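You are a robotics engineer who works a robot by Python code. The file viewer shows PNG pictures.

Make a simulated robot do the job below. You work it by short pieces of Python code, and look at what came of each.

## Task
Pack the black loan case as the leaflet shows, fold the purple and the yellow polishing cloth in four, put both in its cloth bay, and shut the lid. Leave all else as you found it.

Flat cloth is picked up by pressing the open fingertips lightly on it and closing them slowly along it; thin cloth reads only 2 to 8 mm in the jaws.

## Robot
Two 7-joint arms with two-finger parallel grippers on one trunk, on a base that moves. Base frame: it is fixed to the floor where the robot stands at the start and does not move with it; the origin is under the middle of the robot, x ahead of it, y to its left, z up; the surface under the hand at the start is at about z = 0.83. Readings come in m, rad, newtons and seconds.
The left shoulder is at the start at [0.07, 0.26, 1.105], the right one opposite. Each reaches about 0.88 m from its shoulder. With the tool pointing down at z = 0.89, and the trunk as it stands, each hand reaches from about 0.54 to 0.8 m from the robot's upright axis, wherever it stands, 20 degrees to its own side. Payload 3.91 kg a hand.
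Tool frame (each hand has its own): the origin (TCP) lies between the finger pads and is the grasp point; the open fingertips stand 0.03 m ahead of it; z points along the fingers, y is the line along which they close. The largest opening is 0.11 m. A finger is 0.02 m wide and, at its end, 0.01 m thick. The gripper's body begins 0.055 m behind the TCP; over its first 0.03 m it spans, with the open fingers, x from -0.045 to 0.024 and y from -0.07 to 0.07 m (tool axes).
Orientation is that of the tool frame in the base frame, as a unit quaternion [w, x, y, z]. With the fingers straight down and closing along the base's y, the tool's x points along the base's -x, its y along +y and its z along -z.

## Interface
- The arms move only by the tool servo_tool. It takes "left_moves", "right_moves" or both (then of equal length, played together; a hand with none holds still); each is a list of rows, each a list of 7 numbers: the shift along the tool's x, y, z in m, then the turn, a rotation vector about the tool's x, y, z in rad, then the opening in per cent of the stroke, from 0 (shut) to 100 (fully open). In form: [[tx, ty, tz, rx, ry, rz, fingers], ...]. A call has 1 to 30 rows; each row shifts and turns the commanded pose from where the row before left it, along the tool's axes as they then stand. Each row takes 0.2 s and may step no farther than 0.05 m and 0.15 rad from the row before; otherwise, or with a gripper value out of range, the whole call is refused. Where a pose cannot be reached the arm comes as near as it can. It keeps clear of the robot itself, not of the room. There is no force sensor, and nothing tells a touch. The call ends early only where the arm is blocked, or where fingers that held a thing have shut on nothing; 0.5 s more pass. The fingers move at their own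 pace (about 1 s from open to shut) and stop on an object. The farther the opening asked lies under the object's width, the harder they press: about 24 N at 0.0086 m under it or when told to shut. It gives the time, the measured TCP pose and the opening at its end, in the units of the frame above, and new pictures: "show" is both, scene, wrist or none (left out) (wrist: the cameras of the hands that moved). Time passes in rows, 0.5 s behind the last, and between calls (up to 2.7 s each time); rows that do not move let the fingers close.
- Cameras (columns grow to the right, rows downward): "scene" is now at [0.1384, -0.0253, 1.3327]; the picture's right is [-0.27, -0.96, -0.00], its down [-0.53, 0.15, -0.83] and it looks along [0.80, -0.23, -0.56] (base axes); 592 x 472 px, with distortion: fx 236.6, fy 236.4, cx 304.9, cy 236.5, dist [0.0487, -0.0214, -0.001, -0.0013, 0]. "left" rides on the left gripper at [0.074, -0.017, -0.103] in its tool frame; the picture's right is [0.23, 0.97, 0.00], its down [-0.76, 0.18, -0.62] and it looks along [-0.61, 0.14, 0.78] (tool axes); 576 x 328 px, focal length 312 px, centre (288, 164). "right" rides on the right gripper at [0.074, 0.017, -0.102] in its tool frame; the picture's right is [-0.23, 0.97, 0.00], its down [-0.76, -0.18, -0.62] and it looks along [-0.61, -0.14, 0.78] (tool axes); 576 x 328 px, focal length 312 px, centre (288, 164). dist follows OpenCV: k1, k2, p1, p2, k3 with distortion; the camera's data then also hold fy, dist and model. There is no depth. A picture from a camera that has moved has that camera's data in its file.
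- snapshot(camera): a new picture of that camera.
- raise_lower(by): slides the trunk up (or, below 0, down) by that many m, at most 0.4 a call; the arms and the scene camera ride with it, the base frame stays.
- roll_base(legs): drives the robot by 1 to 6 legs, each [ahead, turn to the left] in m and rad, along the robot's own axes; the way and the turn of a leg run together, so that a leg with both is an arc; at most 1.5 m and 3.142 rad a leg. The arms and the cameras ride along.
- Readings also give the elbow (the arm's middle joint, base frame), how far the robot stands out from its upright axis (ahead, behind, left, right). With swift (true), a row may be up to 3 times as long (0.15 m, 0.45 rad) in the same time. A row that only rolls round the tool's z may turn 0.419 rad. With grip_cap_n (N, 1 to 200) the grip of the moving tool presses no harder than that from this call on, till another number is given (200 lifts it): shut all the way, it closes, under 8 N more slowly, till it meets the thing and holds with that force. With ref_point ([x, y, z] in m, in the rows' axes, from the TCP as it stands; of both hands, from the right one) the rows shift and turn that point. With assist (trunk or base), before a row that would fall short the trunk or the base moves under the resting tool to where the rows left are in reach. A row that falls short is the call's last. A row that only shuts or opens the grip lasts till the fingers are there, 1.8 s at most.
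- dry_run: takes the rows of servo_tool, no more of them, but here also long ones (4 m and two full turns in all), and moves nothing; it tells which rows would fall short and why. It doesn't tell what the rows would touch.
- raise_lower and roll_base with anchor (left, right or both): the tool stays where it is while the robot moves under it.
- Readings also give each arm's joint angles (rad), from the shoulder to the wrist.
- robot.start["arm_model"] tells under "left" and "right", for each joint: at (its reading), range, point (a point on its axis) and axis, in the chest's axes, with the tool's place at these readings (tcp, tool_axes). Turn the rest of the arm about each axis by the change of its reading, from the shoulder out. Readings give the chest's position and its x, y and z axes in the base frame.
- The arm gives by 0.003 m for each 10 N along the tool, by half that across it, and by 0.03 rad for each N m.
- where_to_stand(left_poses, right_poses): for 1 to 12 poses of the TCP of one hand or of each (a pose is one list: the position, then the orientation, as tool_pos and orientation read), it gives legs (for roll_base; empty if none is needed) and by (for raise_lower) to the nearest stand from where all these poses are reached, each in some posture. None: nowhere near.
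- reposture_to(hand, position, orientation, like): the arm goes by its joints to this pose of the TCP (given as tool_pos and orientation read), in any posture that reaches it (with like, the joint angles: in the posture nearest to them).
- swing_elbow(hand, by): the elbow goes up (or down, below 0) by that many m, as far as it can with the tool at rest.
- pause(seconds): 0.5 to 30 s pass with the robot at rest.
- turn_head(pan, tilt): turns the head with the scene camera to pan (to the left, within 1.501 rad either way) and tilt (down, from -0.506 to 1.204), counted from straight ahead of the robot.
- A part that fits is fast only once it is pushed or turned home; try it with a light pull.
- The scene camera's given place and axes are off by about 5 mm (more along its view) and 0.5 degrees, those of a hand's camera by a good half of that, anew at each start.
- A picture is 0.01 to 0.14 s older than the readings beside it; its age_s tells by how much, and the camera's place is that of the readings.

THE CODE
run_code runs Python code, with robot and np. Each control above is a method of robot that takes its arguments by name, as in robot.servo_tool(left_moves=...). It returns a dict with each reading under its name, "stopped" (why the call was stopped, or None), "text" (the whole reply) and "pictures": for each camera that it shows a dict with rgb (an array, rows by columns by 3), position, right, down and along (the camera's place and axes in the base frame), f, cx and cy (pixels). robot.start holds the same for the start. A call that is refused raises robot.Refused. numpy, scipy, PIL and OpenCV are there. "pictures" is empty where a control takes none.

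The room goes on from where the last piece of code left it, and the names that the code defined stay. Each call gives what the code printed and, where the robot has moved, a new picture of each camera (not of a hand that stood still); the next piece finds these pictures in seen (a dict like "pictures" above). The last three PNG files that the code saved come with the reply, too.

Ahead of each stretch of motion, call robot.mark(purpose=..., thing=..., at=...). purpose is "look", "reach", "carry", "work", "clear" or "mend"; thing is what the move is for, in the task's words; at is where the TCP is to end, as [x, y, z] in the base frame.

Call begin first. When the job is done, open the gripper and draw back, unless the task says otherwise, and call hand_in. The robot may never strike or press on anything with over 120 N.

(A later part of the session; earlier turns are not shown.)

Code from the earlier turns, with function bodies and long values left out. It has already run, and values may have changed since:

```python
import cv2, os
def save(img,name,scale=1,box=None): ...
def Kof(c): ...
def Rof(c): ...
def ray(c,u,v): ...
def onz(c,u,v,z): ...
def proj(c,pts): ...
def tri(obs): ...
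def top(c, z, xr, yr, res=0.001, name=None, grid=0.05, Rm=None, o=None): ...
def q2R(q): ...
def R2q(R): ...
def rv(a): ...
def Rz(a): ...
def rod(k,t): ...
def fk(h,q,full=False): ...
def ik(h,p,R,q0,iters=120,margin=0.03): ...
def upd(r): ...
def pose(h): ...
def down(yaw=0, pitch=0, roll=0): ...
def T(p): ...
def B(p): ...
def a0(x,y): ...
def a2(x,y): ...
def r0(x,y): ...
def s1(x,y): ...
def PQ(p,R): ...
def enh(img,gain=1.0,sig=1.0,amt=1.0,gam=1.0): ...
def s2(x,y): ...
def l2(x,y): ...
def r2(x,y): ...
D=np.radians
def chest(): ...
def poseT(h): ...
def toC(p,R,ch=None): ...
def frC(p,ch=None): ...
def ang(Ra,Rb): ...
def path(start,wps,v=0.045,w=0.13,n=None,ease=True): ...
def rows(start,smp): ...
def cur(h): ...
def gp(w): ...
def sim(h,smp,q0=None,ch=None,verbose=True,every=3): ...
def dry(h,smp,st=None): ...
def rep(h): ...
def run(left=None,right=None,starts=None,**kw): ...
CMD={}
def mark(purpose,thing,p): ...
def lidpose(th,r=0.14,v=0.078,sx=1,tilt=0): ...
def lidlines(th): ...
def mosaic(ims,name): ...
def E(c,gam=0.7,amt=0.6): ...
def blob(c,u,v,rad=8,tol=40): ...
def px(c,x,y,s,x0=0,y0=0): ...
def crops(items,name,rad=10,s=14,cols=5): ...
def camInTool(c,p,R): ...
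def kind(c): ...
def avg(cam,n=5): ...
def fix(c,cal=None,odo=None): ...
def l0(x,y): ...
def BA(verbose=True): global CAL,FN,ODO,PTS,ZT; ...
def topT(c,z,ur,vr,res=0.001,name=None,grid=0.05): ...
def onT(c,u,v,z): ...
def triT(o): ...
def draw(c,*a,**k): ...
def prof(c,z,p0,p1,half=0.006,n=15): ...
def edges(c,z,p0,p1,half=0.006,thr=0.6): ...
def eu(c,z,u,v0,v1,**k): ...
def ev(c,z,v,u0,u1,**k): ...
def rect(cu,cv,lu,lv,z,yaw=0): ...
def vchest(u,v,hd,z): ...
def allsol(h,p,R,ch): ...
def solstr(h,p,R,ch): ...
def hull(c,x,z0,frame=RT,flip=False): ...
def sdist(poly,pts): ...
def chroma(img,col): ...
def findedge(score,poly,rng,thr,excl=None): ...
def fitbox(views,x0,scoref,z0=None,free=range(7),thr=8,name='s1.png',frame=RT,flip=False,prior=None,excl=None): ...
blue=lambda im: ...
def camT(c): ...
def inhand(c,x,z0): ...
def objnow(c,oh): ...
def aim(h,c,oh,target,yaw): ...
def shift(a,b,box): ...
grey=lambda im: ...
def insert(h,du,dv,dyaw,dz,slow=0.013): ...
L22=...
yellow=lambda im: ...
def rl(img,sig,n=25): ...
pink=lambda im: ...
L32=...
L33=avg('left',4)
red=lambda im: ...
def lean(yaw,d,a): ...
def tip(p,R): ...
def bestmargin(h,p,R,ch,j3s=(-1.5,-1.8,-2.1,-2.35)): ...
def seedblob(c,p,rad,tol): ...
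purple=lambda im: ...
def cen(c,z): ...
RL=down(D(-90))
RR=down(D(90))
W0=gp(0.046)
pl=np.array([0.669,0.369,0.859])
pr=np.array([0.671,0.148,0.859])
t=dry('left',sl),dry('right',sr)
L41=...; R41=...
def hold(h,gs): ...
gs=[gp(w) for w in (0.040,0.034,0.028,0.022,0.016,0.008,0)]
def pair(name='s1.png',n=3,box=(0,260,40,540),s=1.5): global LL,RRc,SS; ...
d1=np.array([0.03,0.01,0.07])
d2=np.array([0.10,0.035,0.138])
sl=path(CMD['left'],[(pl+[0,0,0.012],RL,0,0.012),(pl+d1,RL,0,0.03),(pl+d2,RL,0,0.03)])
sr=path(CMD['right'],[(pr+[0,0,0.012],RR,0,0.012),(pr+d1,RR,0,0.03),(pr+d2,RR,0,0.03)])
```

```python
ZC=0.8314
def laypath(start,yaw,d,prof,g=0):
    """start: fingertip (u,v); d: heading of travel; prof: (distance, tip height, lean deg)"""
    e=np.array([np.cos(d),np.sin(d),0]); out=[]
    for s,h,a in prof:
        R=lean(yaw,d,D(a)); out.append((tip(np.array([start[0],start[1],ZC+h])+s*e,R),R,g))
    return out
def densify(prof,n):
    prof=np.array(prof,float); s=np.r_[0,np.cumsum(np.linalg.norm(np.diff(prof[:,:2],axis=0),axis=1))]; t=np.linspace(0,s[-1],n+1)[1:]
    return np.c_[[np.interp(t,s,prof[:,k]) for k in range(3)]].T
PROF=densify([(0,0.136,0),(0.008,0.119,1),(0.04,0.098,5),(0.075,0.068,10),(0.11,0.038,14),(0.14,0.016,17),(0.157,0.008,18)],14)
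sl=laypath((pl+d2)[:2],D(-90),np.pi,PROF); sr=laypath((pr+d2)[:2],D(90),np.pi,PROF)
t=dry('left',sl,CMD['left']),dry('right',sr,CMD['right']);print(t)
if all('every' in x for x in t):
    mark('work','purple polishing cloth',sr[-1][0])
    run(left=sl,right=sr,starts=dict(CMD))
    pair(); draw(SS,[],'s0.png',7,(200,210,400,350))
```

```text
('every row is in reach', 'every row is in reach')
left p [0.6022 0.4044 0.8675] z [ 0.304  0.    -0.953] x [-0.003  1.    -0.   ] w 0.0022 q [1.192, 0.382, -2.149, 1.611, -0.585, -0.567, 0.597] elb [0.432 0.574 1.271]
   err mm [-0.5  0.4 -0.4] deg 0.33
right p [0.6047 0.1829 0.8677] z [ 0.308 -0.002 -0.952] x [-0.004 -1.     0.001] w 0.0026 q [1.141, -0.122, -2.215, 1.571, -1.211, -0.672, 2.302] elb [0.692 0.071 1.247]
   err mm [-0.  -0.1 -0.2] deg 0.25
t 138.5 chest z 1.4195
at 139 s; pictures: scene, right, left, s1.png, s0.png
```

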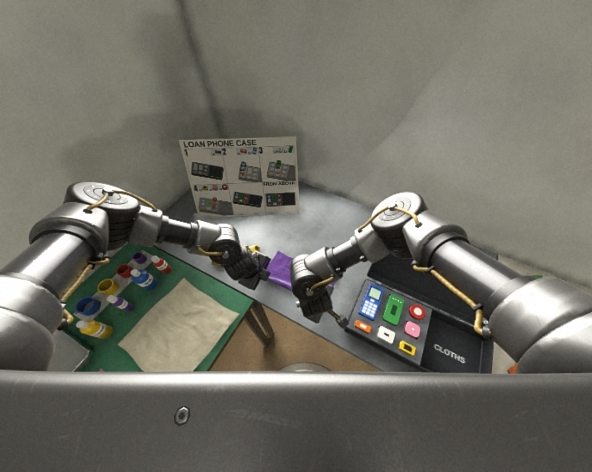

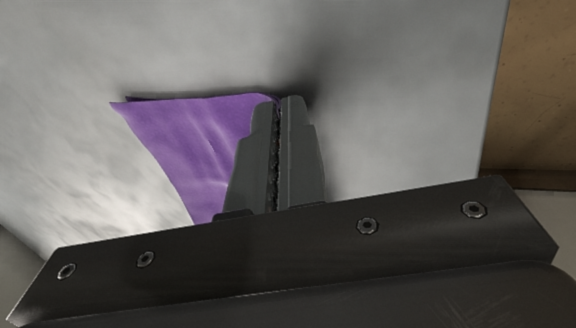

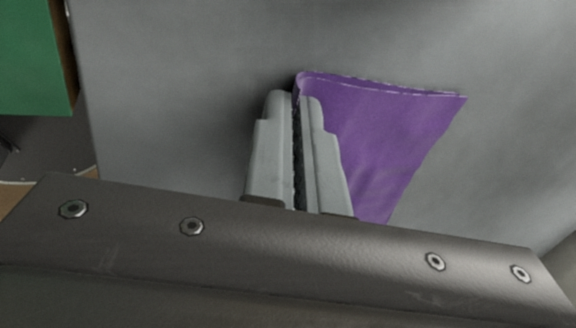

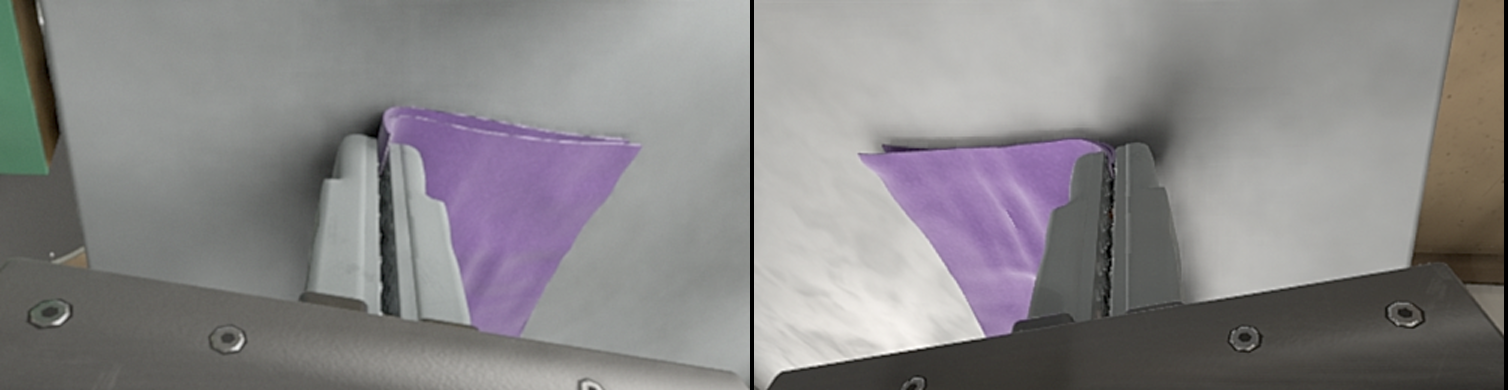

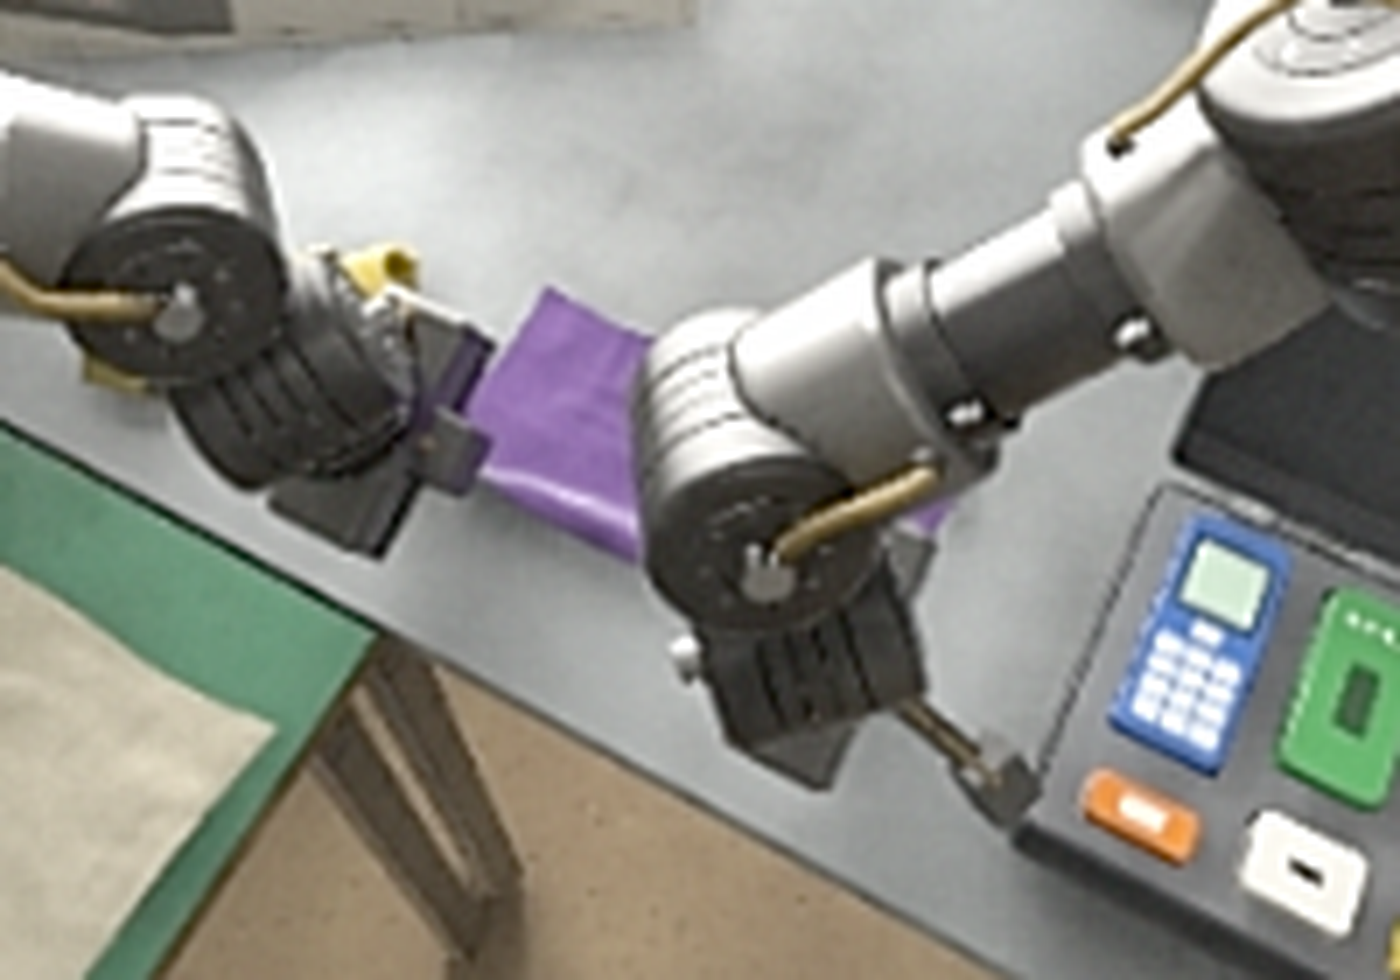

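```python
def release(h,d,w=0.028):
    p,R,_=CMD[h]; e=np.array([np.cos(d),np.sin(d),0])
    return [(p+0.002*e+[0,0,0.001],R,gp(0.015)),(p+0.005*e+[0,0,0.002],R,gp(w)),(p+0.007*e+[0,0,0.004],R,gp(w)),(p+0.010*e+[0,0,0.014],R,gp(w)),(p+0.014*e+[0,0,0.04],R,gp(w))]
sl=release('left',np.pi);sr=release('right',np.pi)
R180=down(D(180))
sl+=path(sl[-1],[(np.array([0.61,0.45,0.97]),down(D(-90)),gp(0.05)),(np.array([0.625,0.605,1.0]),down(D(-90)),gp(0.08))])
sr+=path(sr[-1],[(np.array([0.63,0.22,0.94]),down(D(125)),gp(0.05)),(np.array([0.667,0.293,0.945]),R180,gp(0.06))])
t=dry('left',sl,CMD['left']),dry('right',sr,CMD['right']);print(t,len(sl),len(sr))
if all('every' in x for x in t):
    mark('reach','purple polishing cloth',sr[-1][0])
    run(left=sl,right=sr,starts=dict(CMD))
    pair(n=6,box=(0,240,0,576),s=1.3); draw(SS,[],'s0.png',7,(200,210,400,350))
    mosaic([topT(E(c),0.835,(0.55,0.80),(0.13,0.45),0.0005,None,0.02) for c in (RRc,SS)],'t0.png')
    LY1=LL
```

```text
('every row is in reach', 'every row is in reach') 12 19
left p [0.6247 0.6055 0.9995] z [ 0.    -0.004 -1.   ] x [ 0.004  1.    -0.004] w 0.0795 q [1.539, 0.504, -2.166, 1.292, -0.972, 0.134, 0.358] elb [0.425 0.62  1.392]
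   err mm [-0.3  0.5 -0.5] deg 0.35
right p [0.6667 0.2938 0.9449] z [-0.001 -0.004 -1.   ] x [ 1.     0.001 -0.001] w 0.0611 q [1.384, -0.168, -2.133, 1.241, -1.018, -0.009, 0.36] elb [0.709 0.101 1.336]
   err mm [-0.3  0.8 -0.1] deg 0.26
t 142.7 chest z 1.4203
at 143 s; pictures: scene, right, left, s1.png, s0.png, t0.png
```

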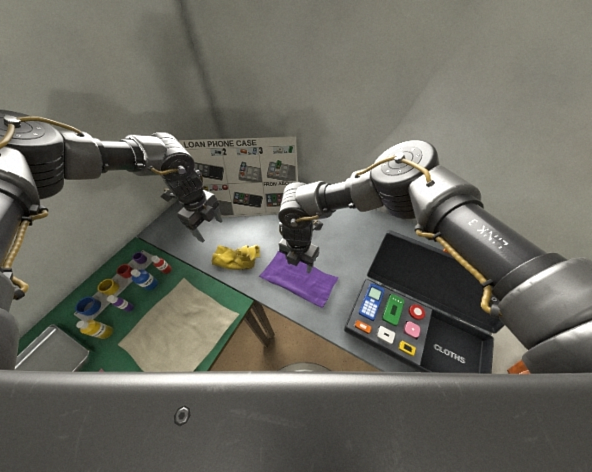

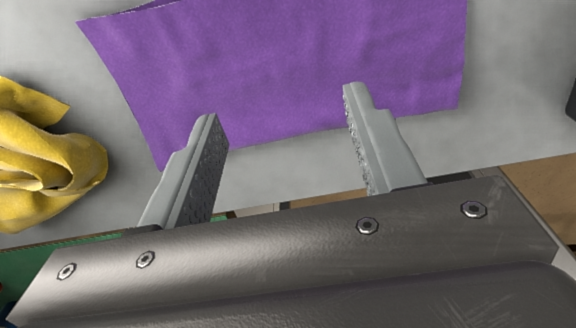

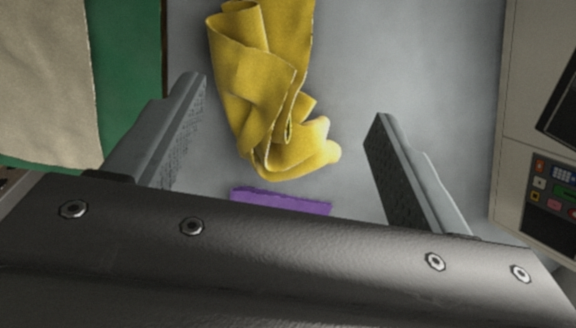

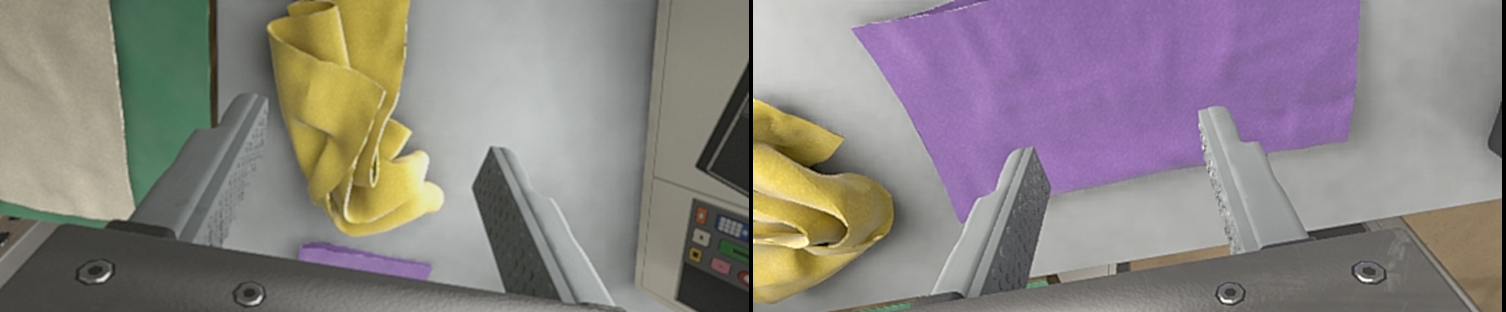

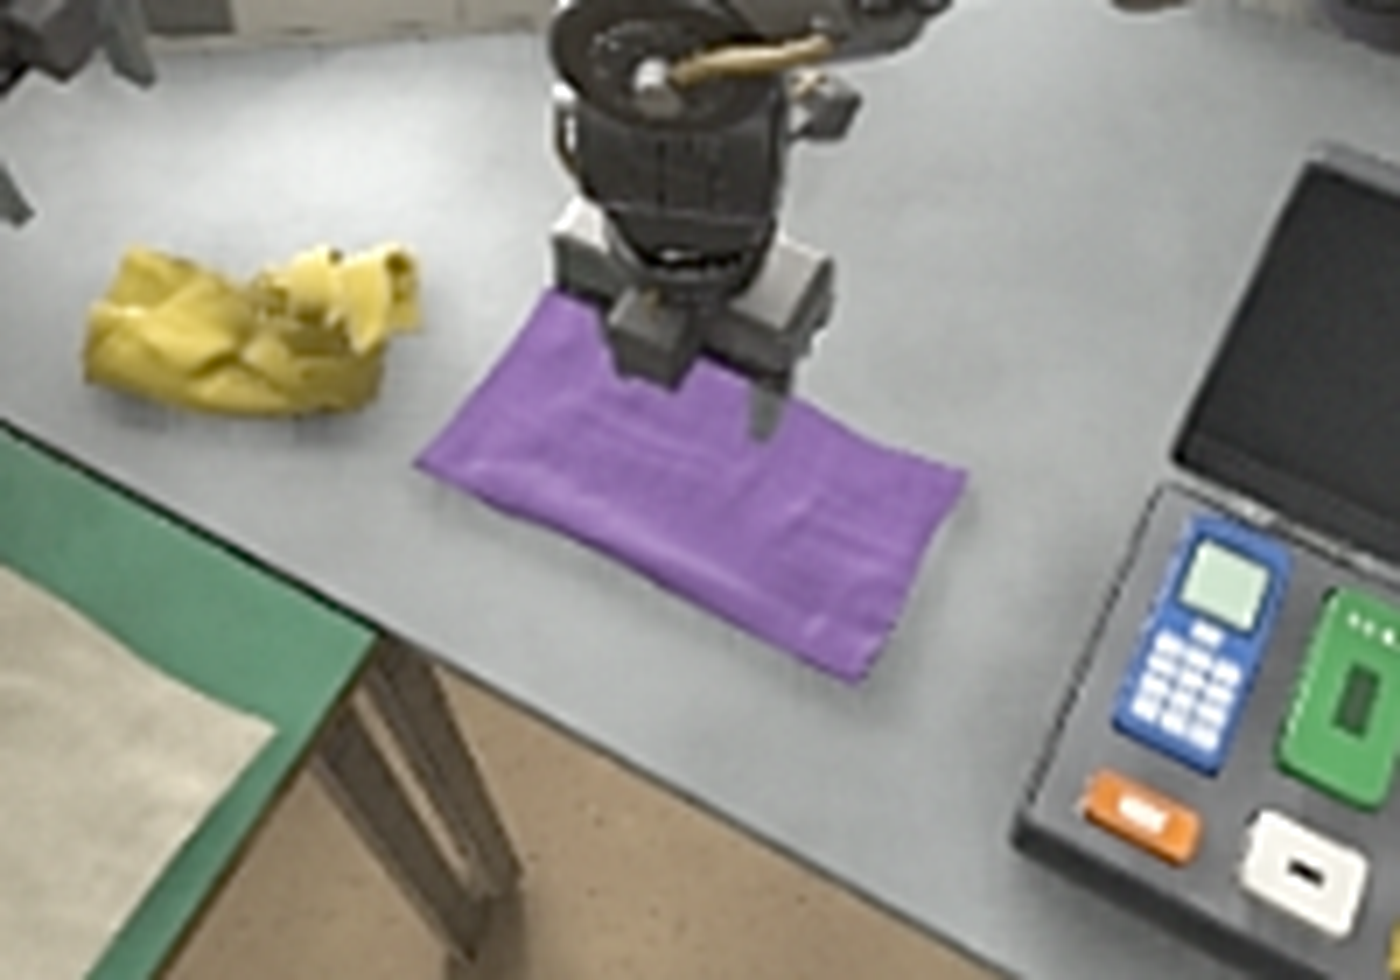

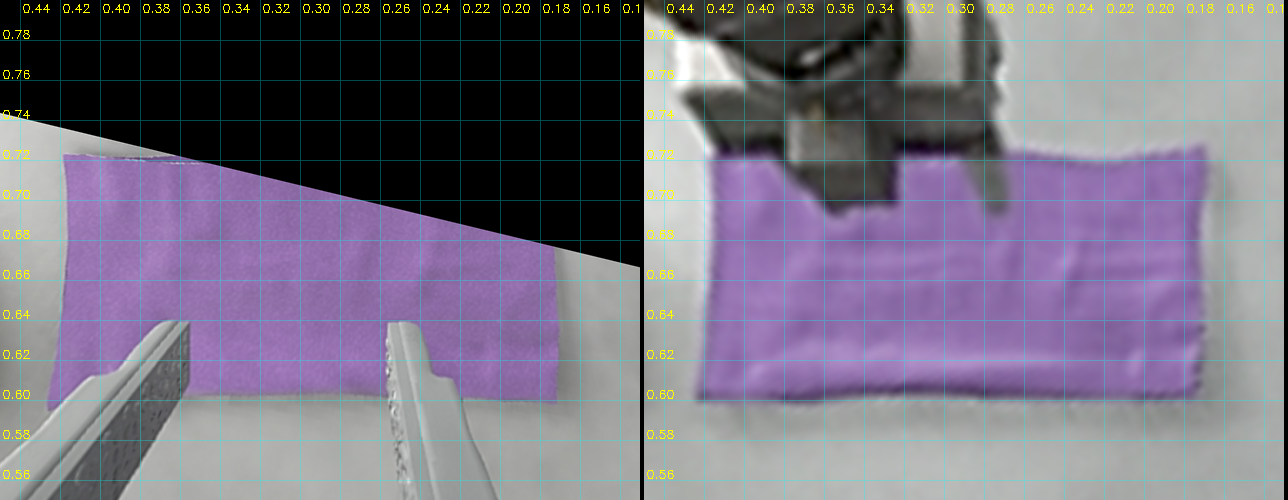

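```python
def pinch(p,R,w,step=0.005):
    ws=list(np.arange(w-step,0.011,-step))+[0.004,0,0]
    return [(p+[0,0,-0.0006*(i+1)/len(ws)],R,gp(x)) for i,x in enumerate(ws)]+[(p+[0,0,-0.0006],R,0)]
pc=np.array([0.662,0.2955,0.860])
sr=path(cur('right'),[(pc+[0,0,0.013],R180,gp(0.061),0.03),(pc,R180,gp(0.061),0.008)])
mark('reach','purple polishing cloth',pc)
run(right=sr)
mark('work','purple polishing cloth',pc)
run(right=pinch(pc,R180,0.061),starts=dict(CMD))
RRc=avg('right',4);SS=avg('scene',4)
draw(RRc,[],'s1.png',2.5); draw(SS,[],'s0.png',7,(200,210,400,350))
```

```text
right p [0.6612 0.2951 0.8618] z [ 0.001  0.003 -1.   ] x [1.    0.001 0.001] w 0.0611 q [1.15, -0.209, -2.086, 0.925, -0.995, -0.096, 0.119] elb [0.673 0.099 1.257]
   err mm [-0.8 -0.4  1.8] deg 0.17
t 144.3 chest z 1.4198
right p [0.6612 0.2957 0.8624] z [ 0.004  0.006 -1.   ] x [1.    0.003 0.004] w 0.0092 q [1.152, -0.208, -2.082, 0.93, -0.995, -0.099, 0.117] elb [0.674 0.099 1.257]
   err mm [-0.8  0.2  3. ] deg 0.46
t 148.5 chest z 1.4197
at 149 s; pictures: scene, right, s1.png, s0.png
```

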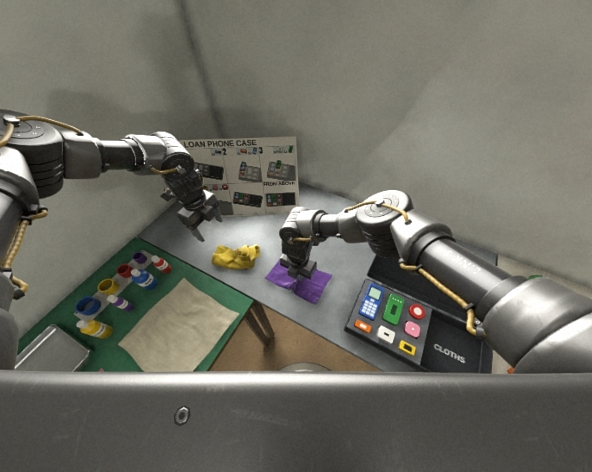

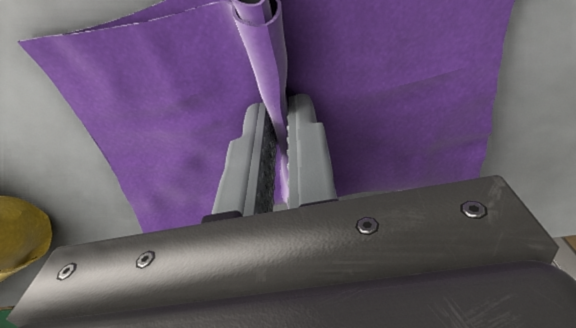

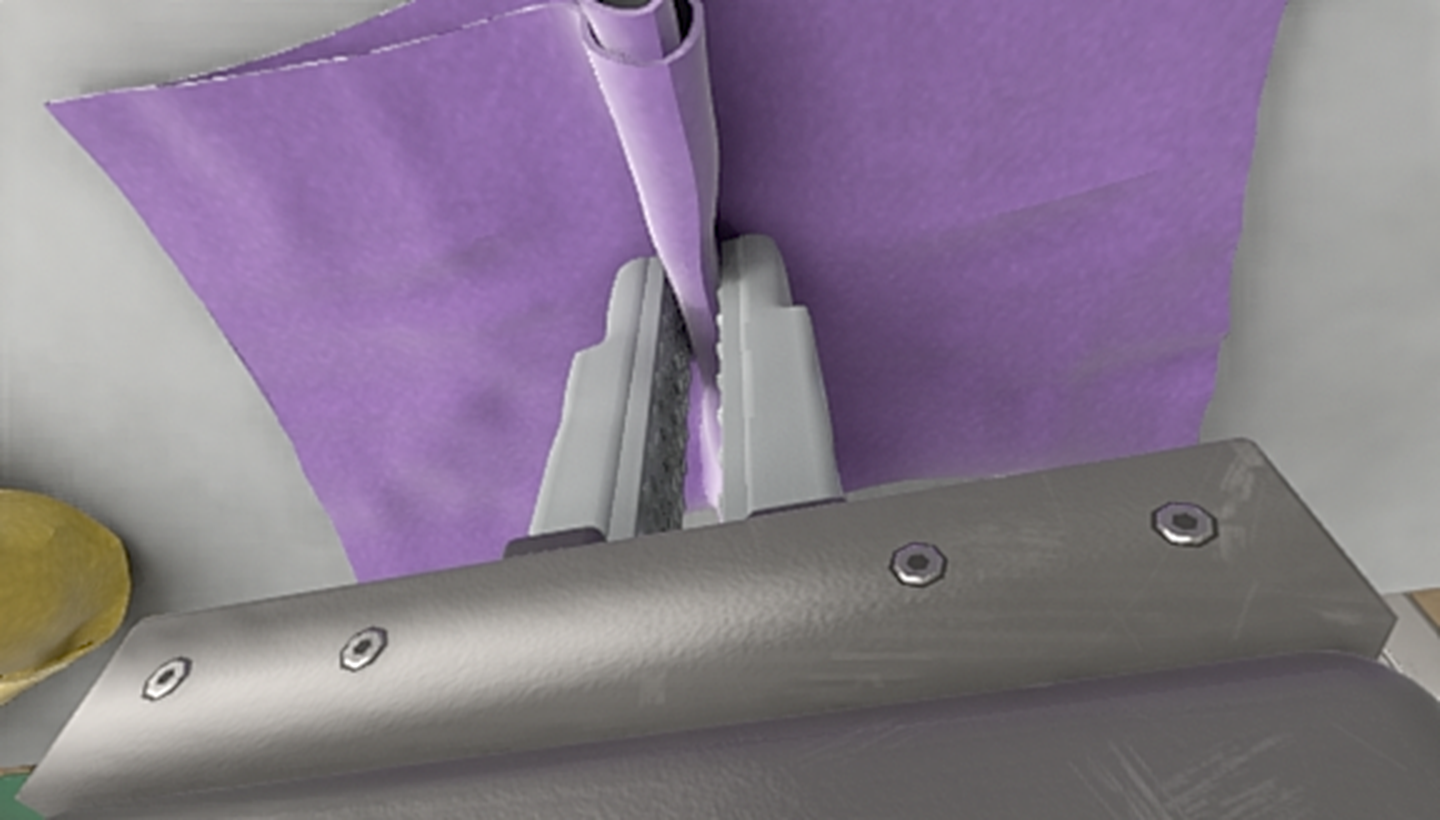

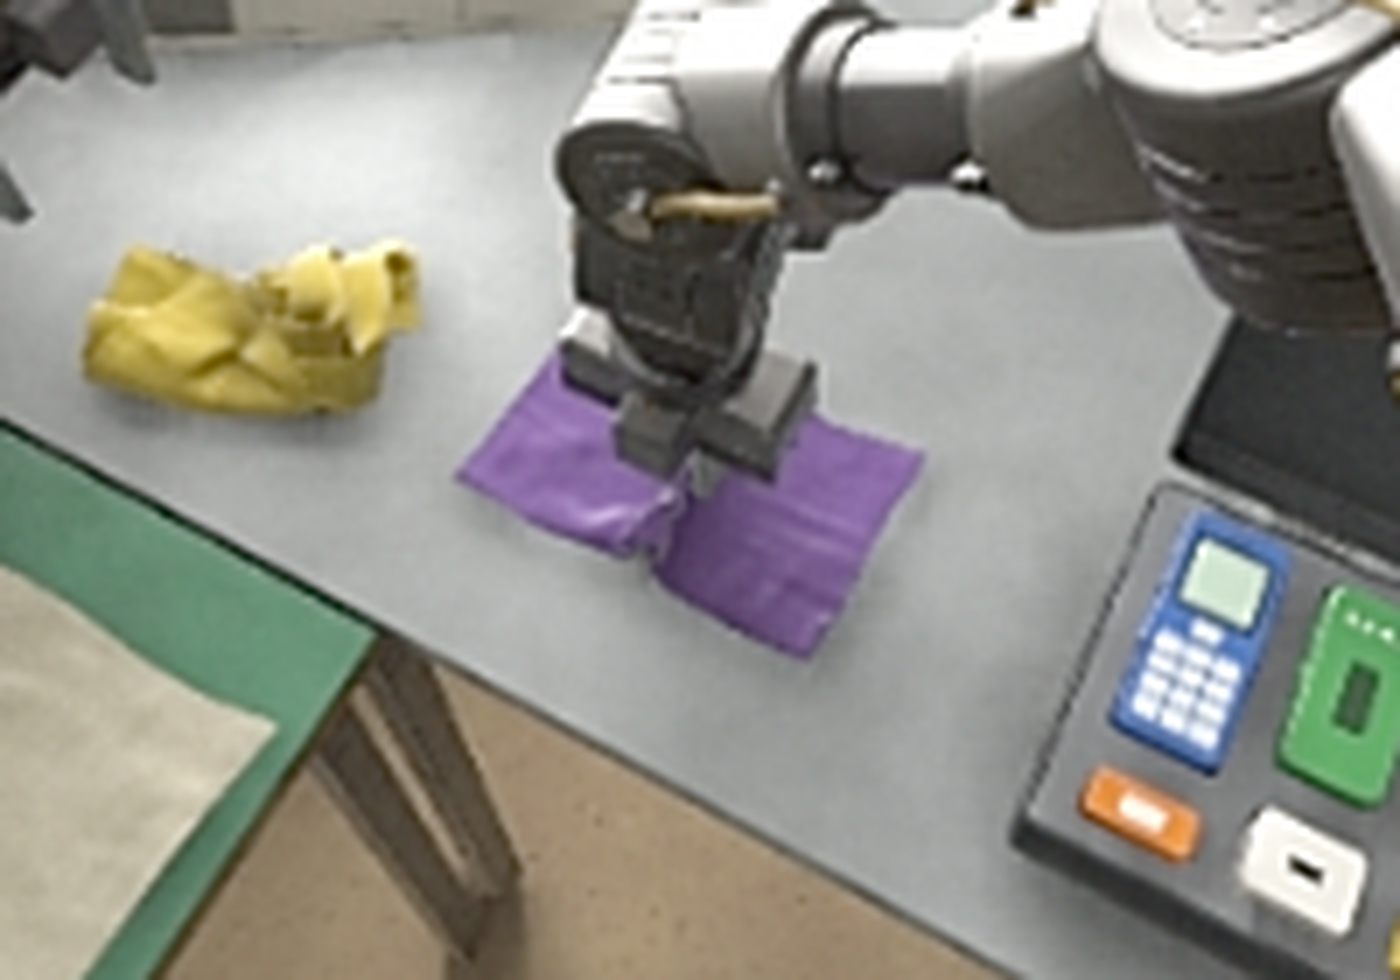

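```python
print('bay floor text',triT([(L22,465.5,137.5),(L32,408.5,73.5),(L33,422.5,93)]))
sr=path(CMD['right'],[(pc+[0,0,0.012],R180,0,0.012),(pc+[0,0,0.10],R180,0,0.03),(pc+[0,-0.04,0.165],R180,0,0.03)])
mark('work','purple polishing cloth',sr[-1][0])
run(right=sr,starts=dict(CMD))
RRc=avg('right',4);SS=avg('scene',4);LL=avg('left',3)
draw(RRc,[],'s1.png',3,(100,0,480,240)); draw(SS,[],'s0.png',9,(240,200,380,320))
```

```text
bay floor text (array([ 0.656 , -0.1723,  0.8363]), [array([ 0.2, -0.5]), array([-0.9, -0.4]), array([0.7, 1.2])])
right p [0.6617 0.2543 1.0248] z [ 0.003  0.003 -1.   ] x [1.    0.001 0.003] w 0.0033 q [1.489, -0.002, -1.937, 1.599, -1.206, -0.096, 0.499] elb [0.751 0.055 1.377]
   err mm [-0.3 -1.2 -0.2] deg 0.26
t 150.6 chest z 1.4192
at 151 s; pictures: scene, right, s1.png, s0.png
```

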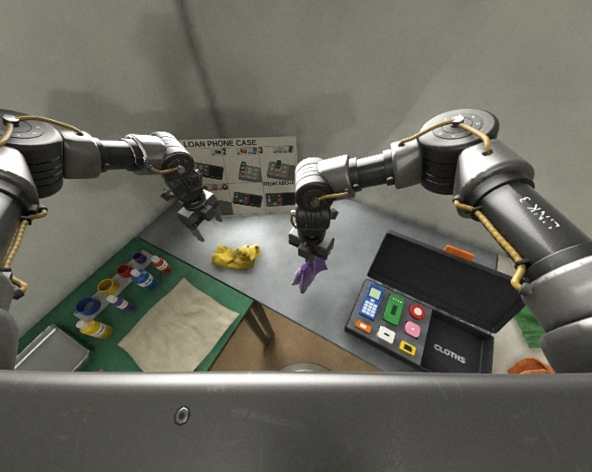

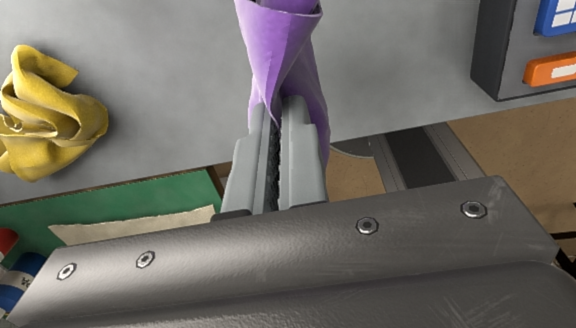

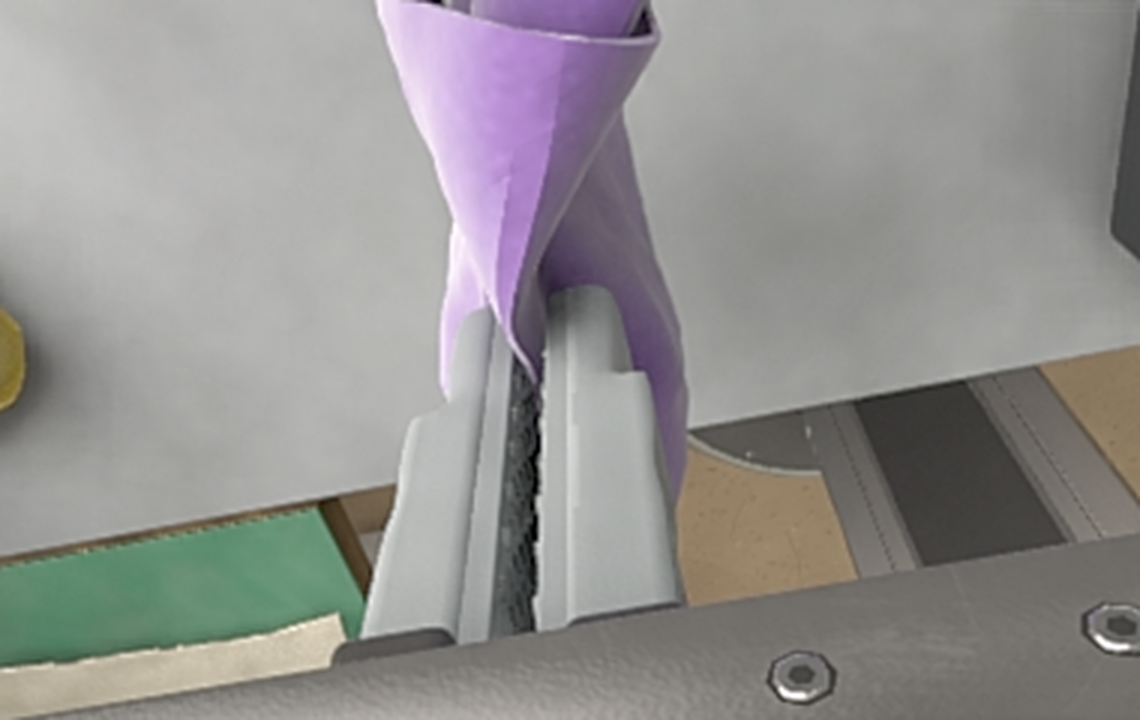

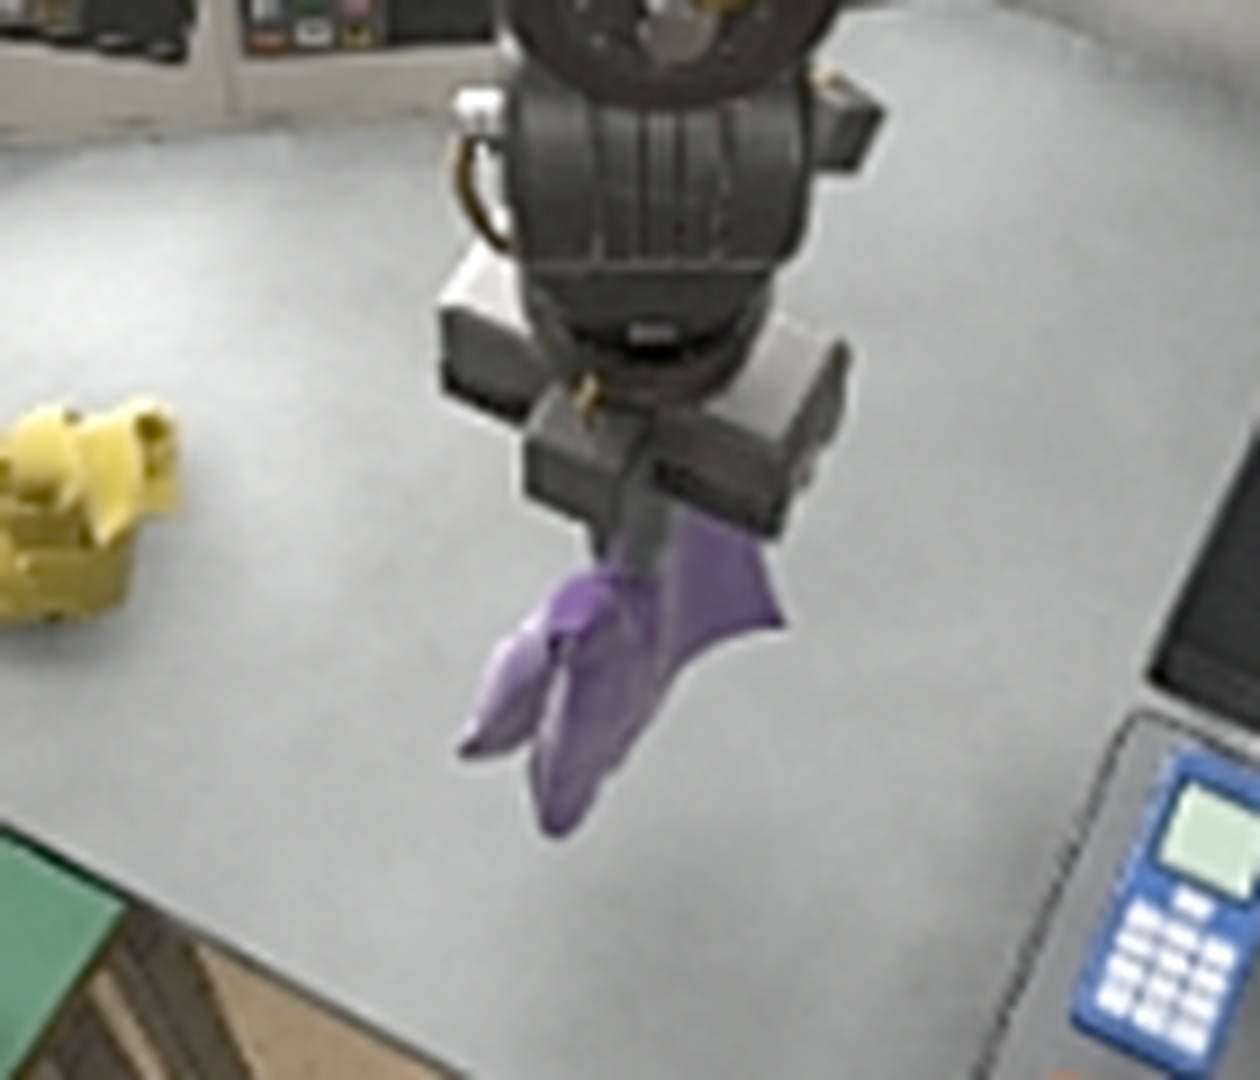

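```python
for n,(x,y) in dict(Lnear=(462,753),Rnear=(555,838),Rfar=(785,627),topnear=(570,640)).items():
    print(n,[onT(*px(SS,x,y,9,240,200),z).round(3) for z in (0.87,0.89,0.91,0.97,1.0)])
print(camT(SS)[0])
draw(LL,[],'s1.png',2.5)
```

```text
Lnear [array([0.616, 0.298, 0.87 ]), array([0.609, 0.293, 0.89 ]), array([0.603, 0.288, 0.91 ]), array([0.582, 0.274, 0.97 ]), array([0.571, 0.266, 1.   ])]
Rnear [array([0.603, 0.252, 0.87 ]), array([0.597, 0.248, 0.89 ]), array([0.59 , 0.245, 0.91 ]), array([0.57 , 0.234, 0.97 ]), array([0.56 , 0.228, 1.   ])]
Rfar [array([0.719, 0.213, 0.87 ]), array([0.709, 0.21 , 0.89 ]), array([0.7  , 0.208, 0.91 ]), array([0.671, 0.2  , 0.97 ]), array([0.656, 0.196, 1.   ])]
topnear [array([0.676, 0.284, 0.87 ]), array([0.667, 0.279, 0.89 ]), array([0.659, 0.275, 0.91 ]), array([0.633, 0.261, 0.97 ]), array([0.62 , 0.255, 1.   ])]
[0.3568 0.1148 1.6165]
at 151 s; pictures: s1.png
```

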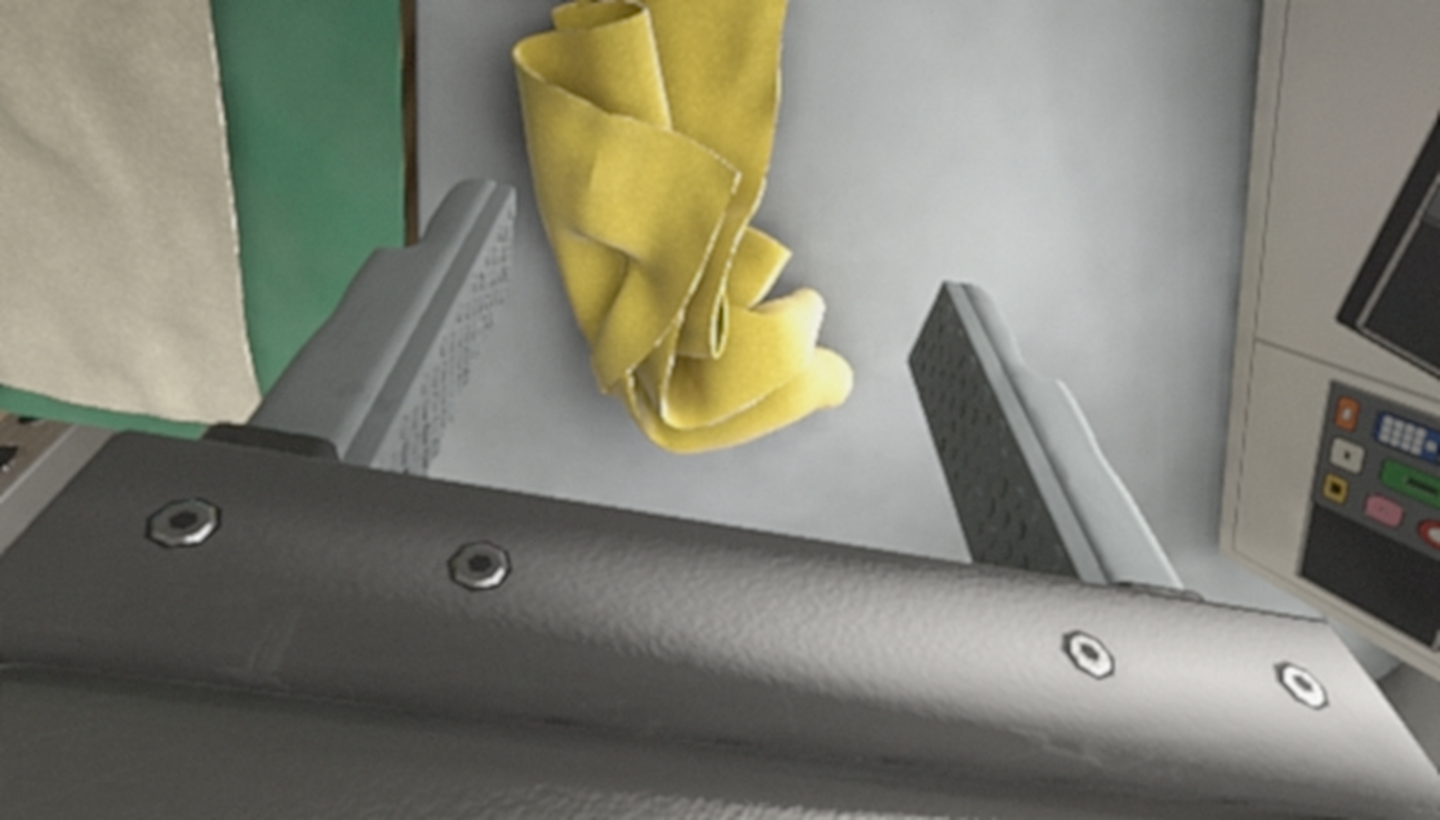

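```python
def baypath(start,u=0.657,dz=0.0,vend=-0.26):
    pr_=[(0.12,1.008,0,0.035),(0.02,1.005,0,0.035),(-0.04,0.975,2,0.028),(-0.10,0.95,4,0.022),(-0.15,0.925,6,0.018),(-0.20,0.886+dz*0.7,8,0.015),(-0.235,0.861+dz,8,0.013),(vend,0.850+dz,6,0.011)]
    w=[]
    for v,z,a,sp in pr_:
        R=lean(np.pi,D(-90),D(a)); w.append((tip((u,v,z),R),R,0,sp))
    return path(start,w)
sr=baypath(cur('right'))
t=dry('right',sr);print(t,len(sr))
if 'every' in t:
    mark('carry','purple polishing cloth',sr[-1][0])
    run(right=sr)
    RRc=avg('right',4);SS=avg('scene',4)
    draw(RRc,[],'s1.png',2.5); draw(SS,[],'s0.png',9,(370,270,520,385))
```

```text
every row is in reach 27
right p [ 0.6555 -0.2639  0.8802] z [ 0.002  0.107 -0.994] x [ 1.    -0.003  0.002] w 0.0033 q [0.949, 1.346, -2.173, 1.955, -0.319, -0.414, -0.799] elb [ 0.666 -0.43   1.34 ]
   err mm [-1.5 -0.8  0.4] deg 0.23
t 157.7 chest z 1.4185
at 158 s; pictures: scene, right, s1.png, s0.png
```

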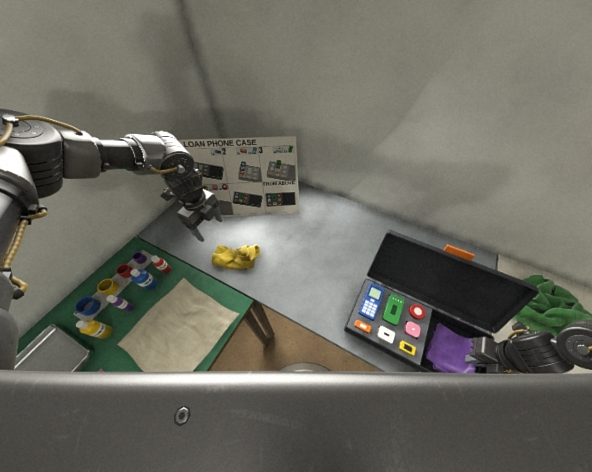

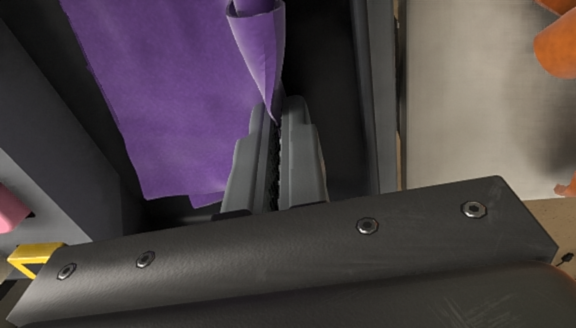

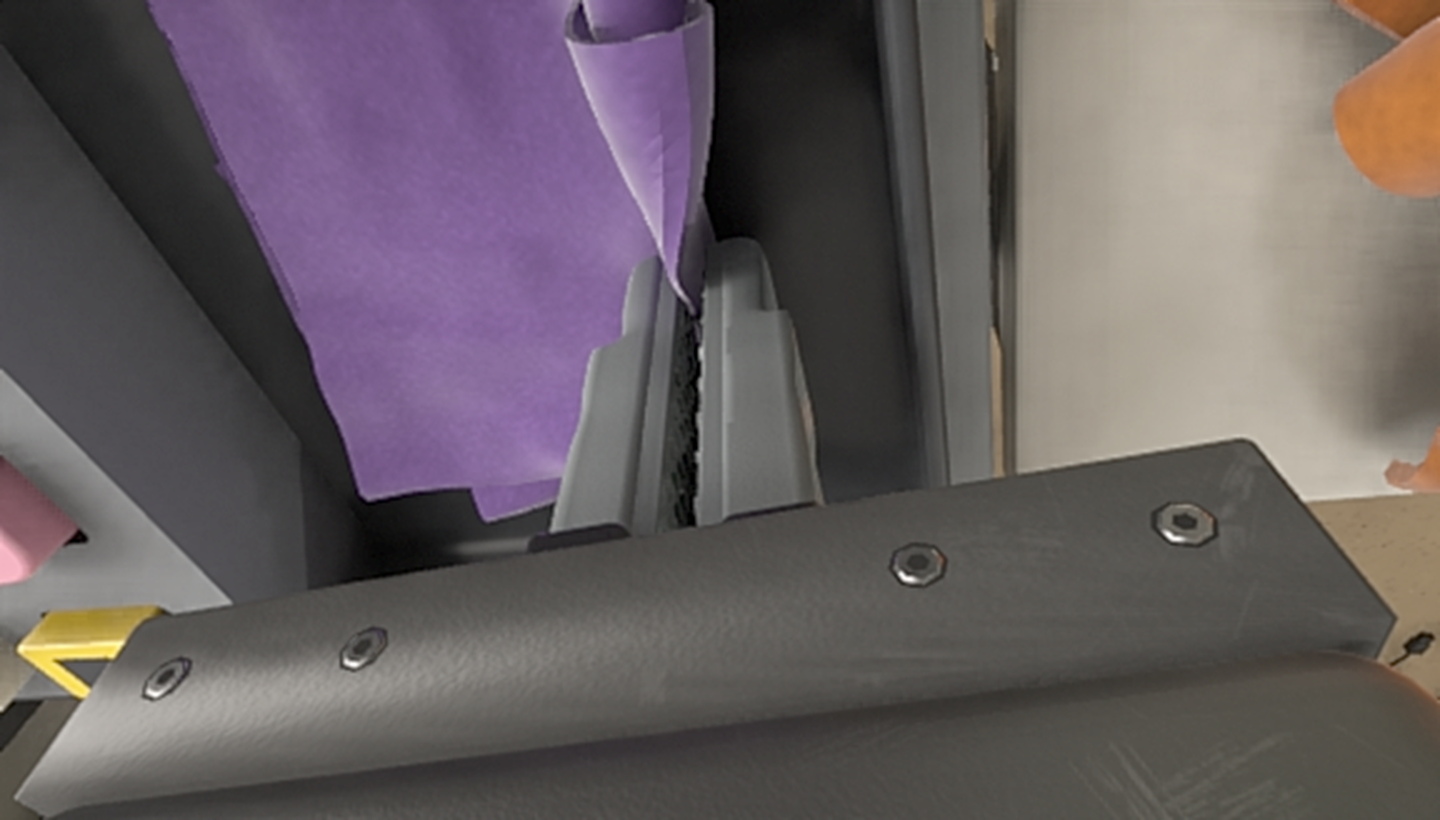

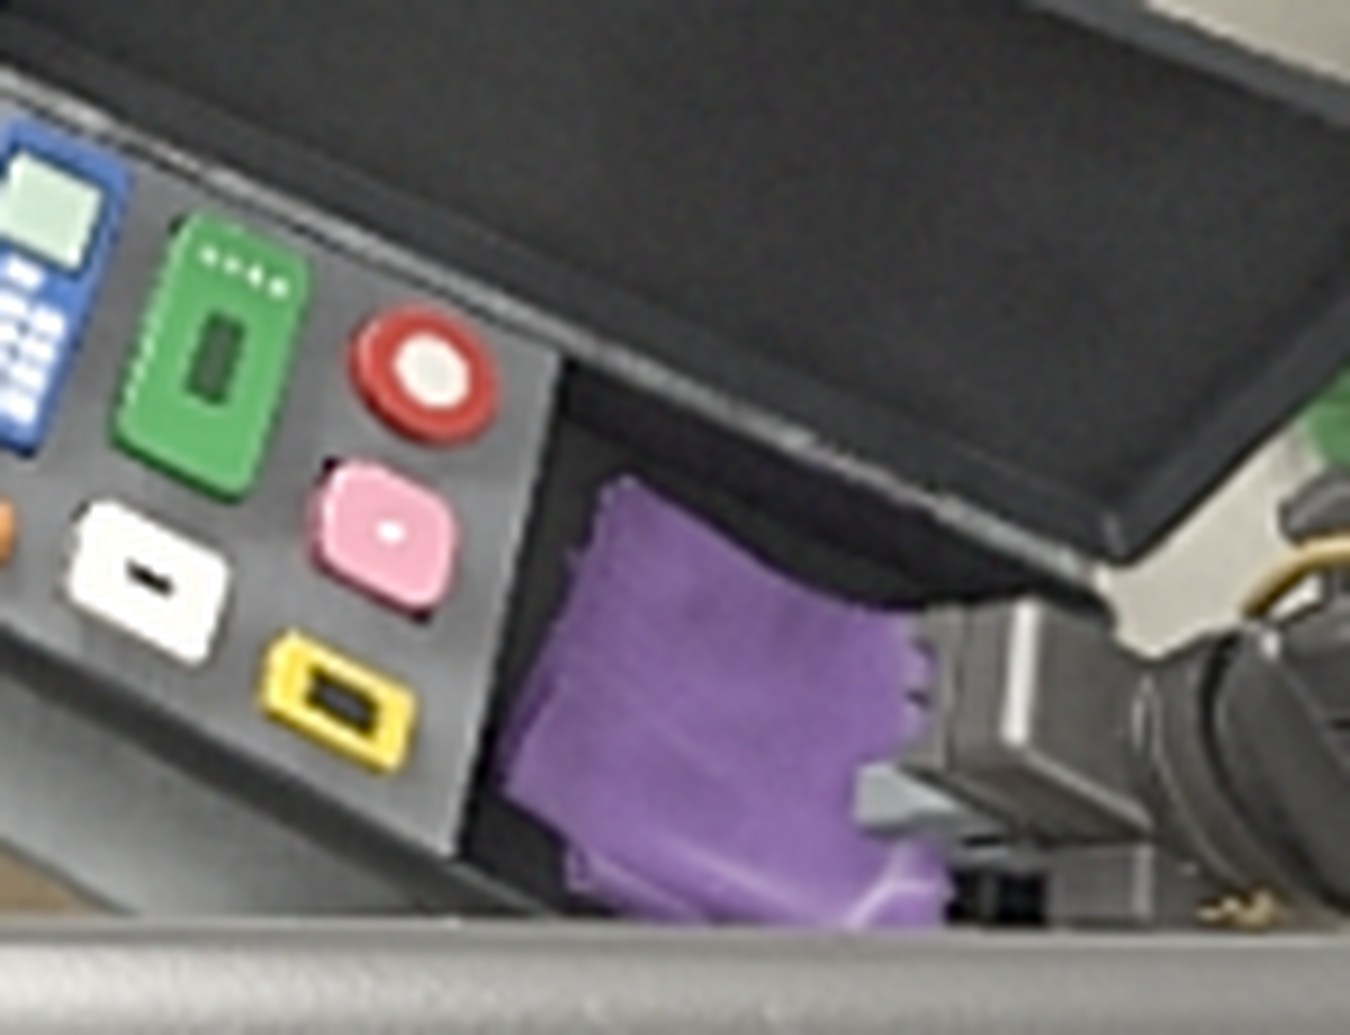

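```python
RB0=RRc
p,R,_=CMD['right']
sr=[(p+[0,0,0.001],R,gp(0.012)),(p+[0,0.001,0.002],R,gp(0.024)),(p+[0,0.001,0.005],R,gp(0.024)),(p+[0,0.0,0.016],R,gp(0.024)),(p+[0,-0.002,0.045],R,gp(0.024))]
sr+=path(sr[-1],[(np.array([0.69,-0.20,1.01]),down(D(165)),gp(0.07))])
print(dry('right',sr,CMD['right']))
mark('clear','purple polishing cloth',sr[-1][0])
run(right=sr,starts=dict(CMD))
RRc=avg('right',5);SS=avg('scene',4);RB1=RRc
draw(RRc,[],'s1.png',2.5)
mosaic([topT(E(c),0.842,(0.55,0.77),(-0.32,-0.11),0.0005,None,0.02) for c in (RB0,RRc,SS)],'t0.png')
```

```text
every row is in reach
right p [ 0.6893 -0.2001  1.0108] z [ 0.004 -0.001 -1.   ] x [ 0.965 -0.262  0.004] w 0.0699 q [1.297, 1.335, -1.937, 2.302, -1.112, -0.459, 0.037] elb [ 0.691 -0.414  1.376]
   err mm [-0.7 -0.1  0.8] deg 0.33
t 159.9 chest z 1.4185
at 160 s; pictures: scene, right, s1.png, t0.png
```

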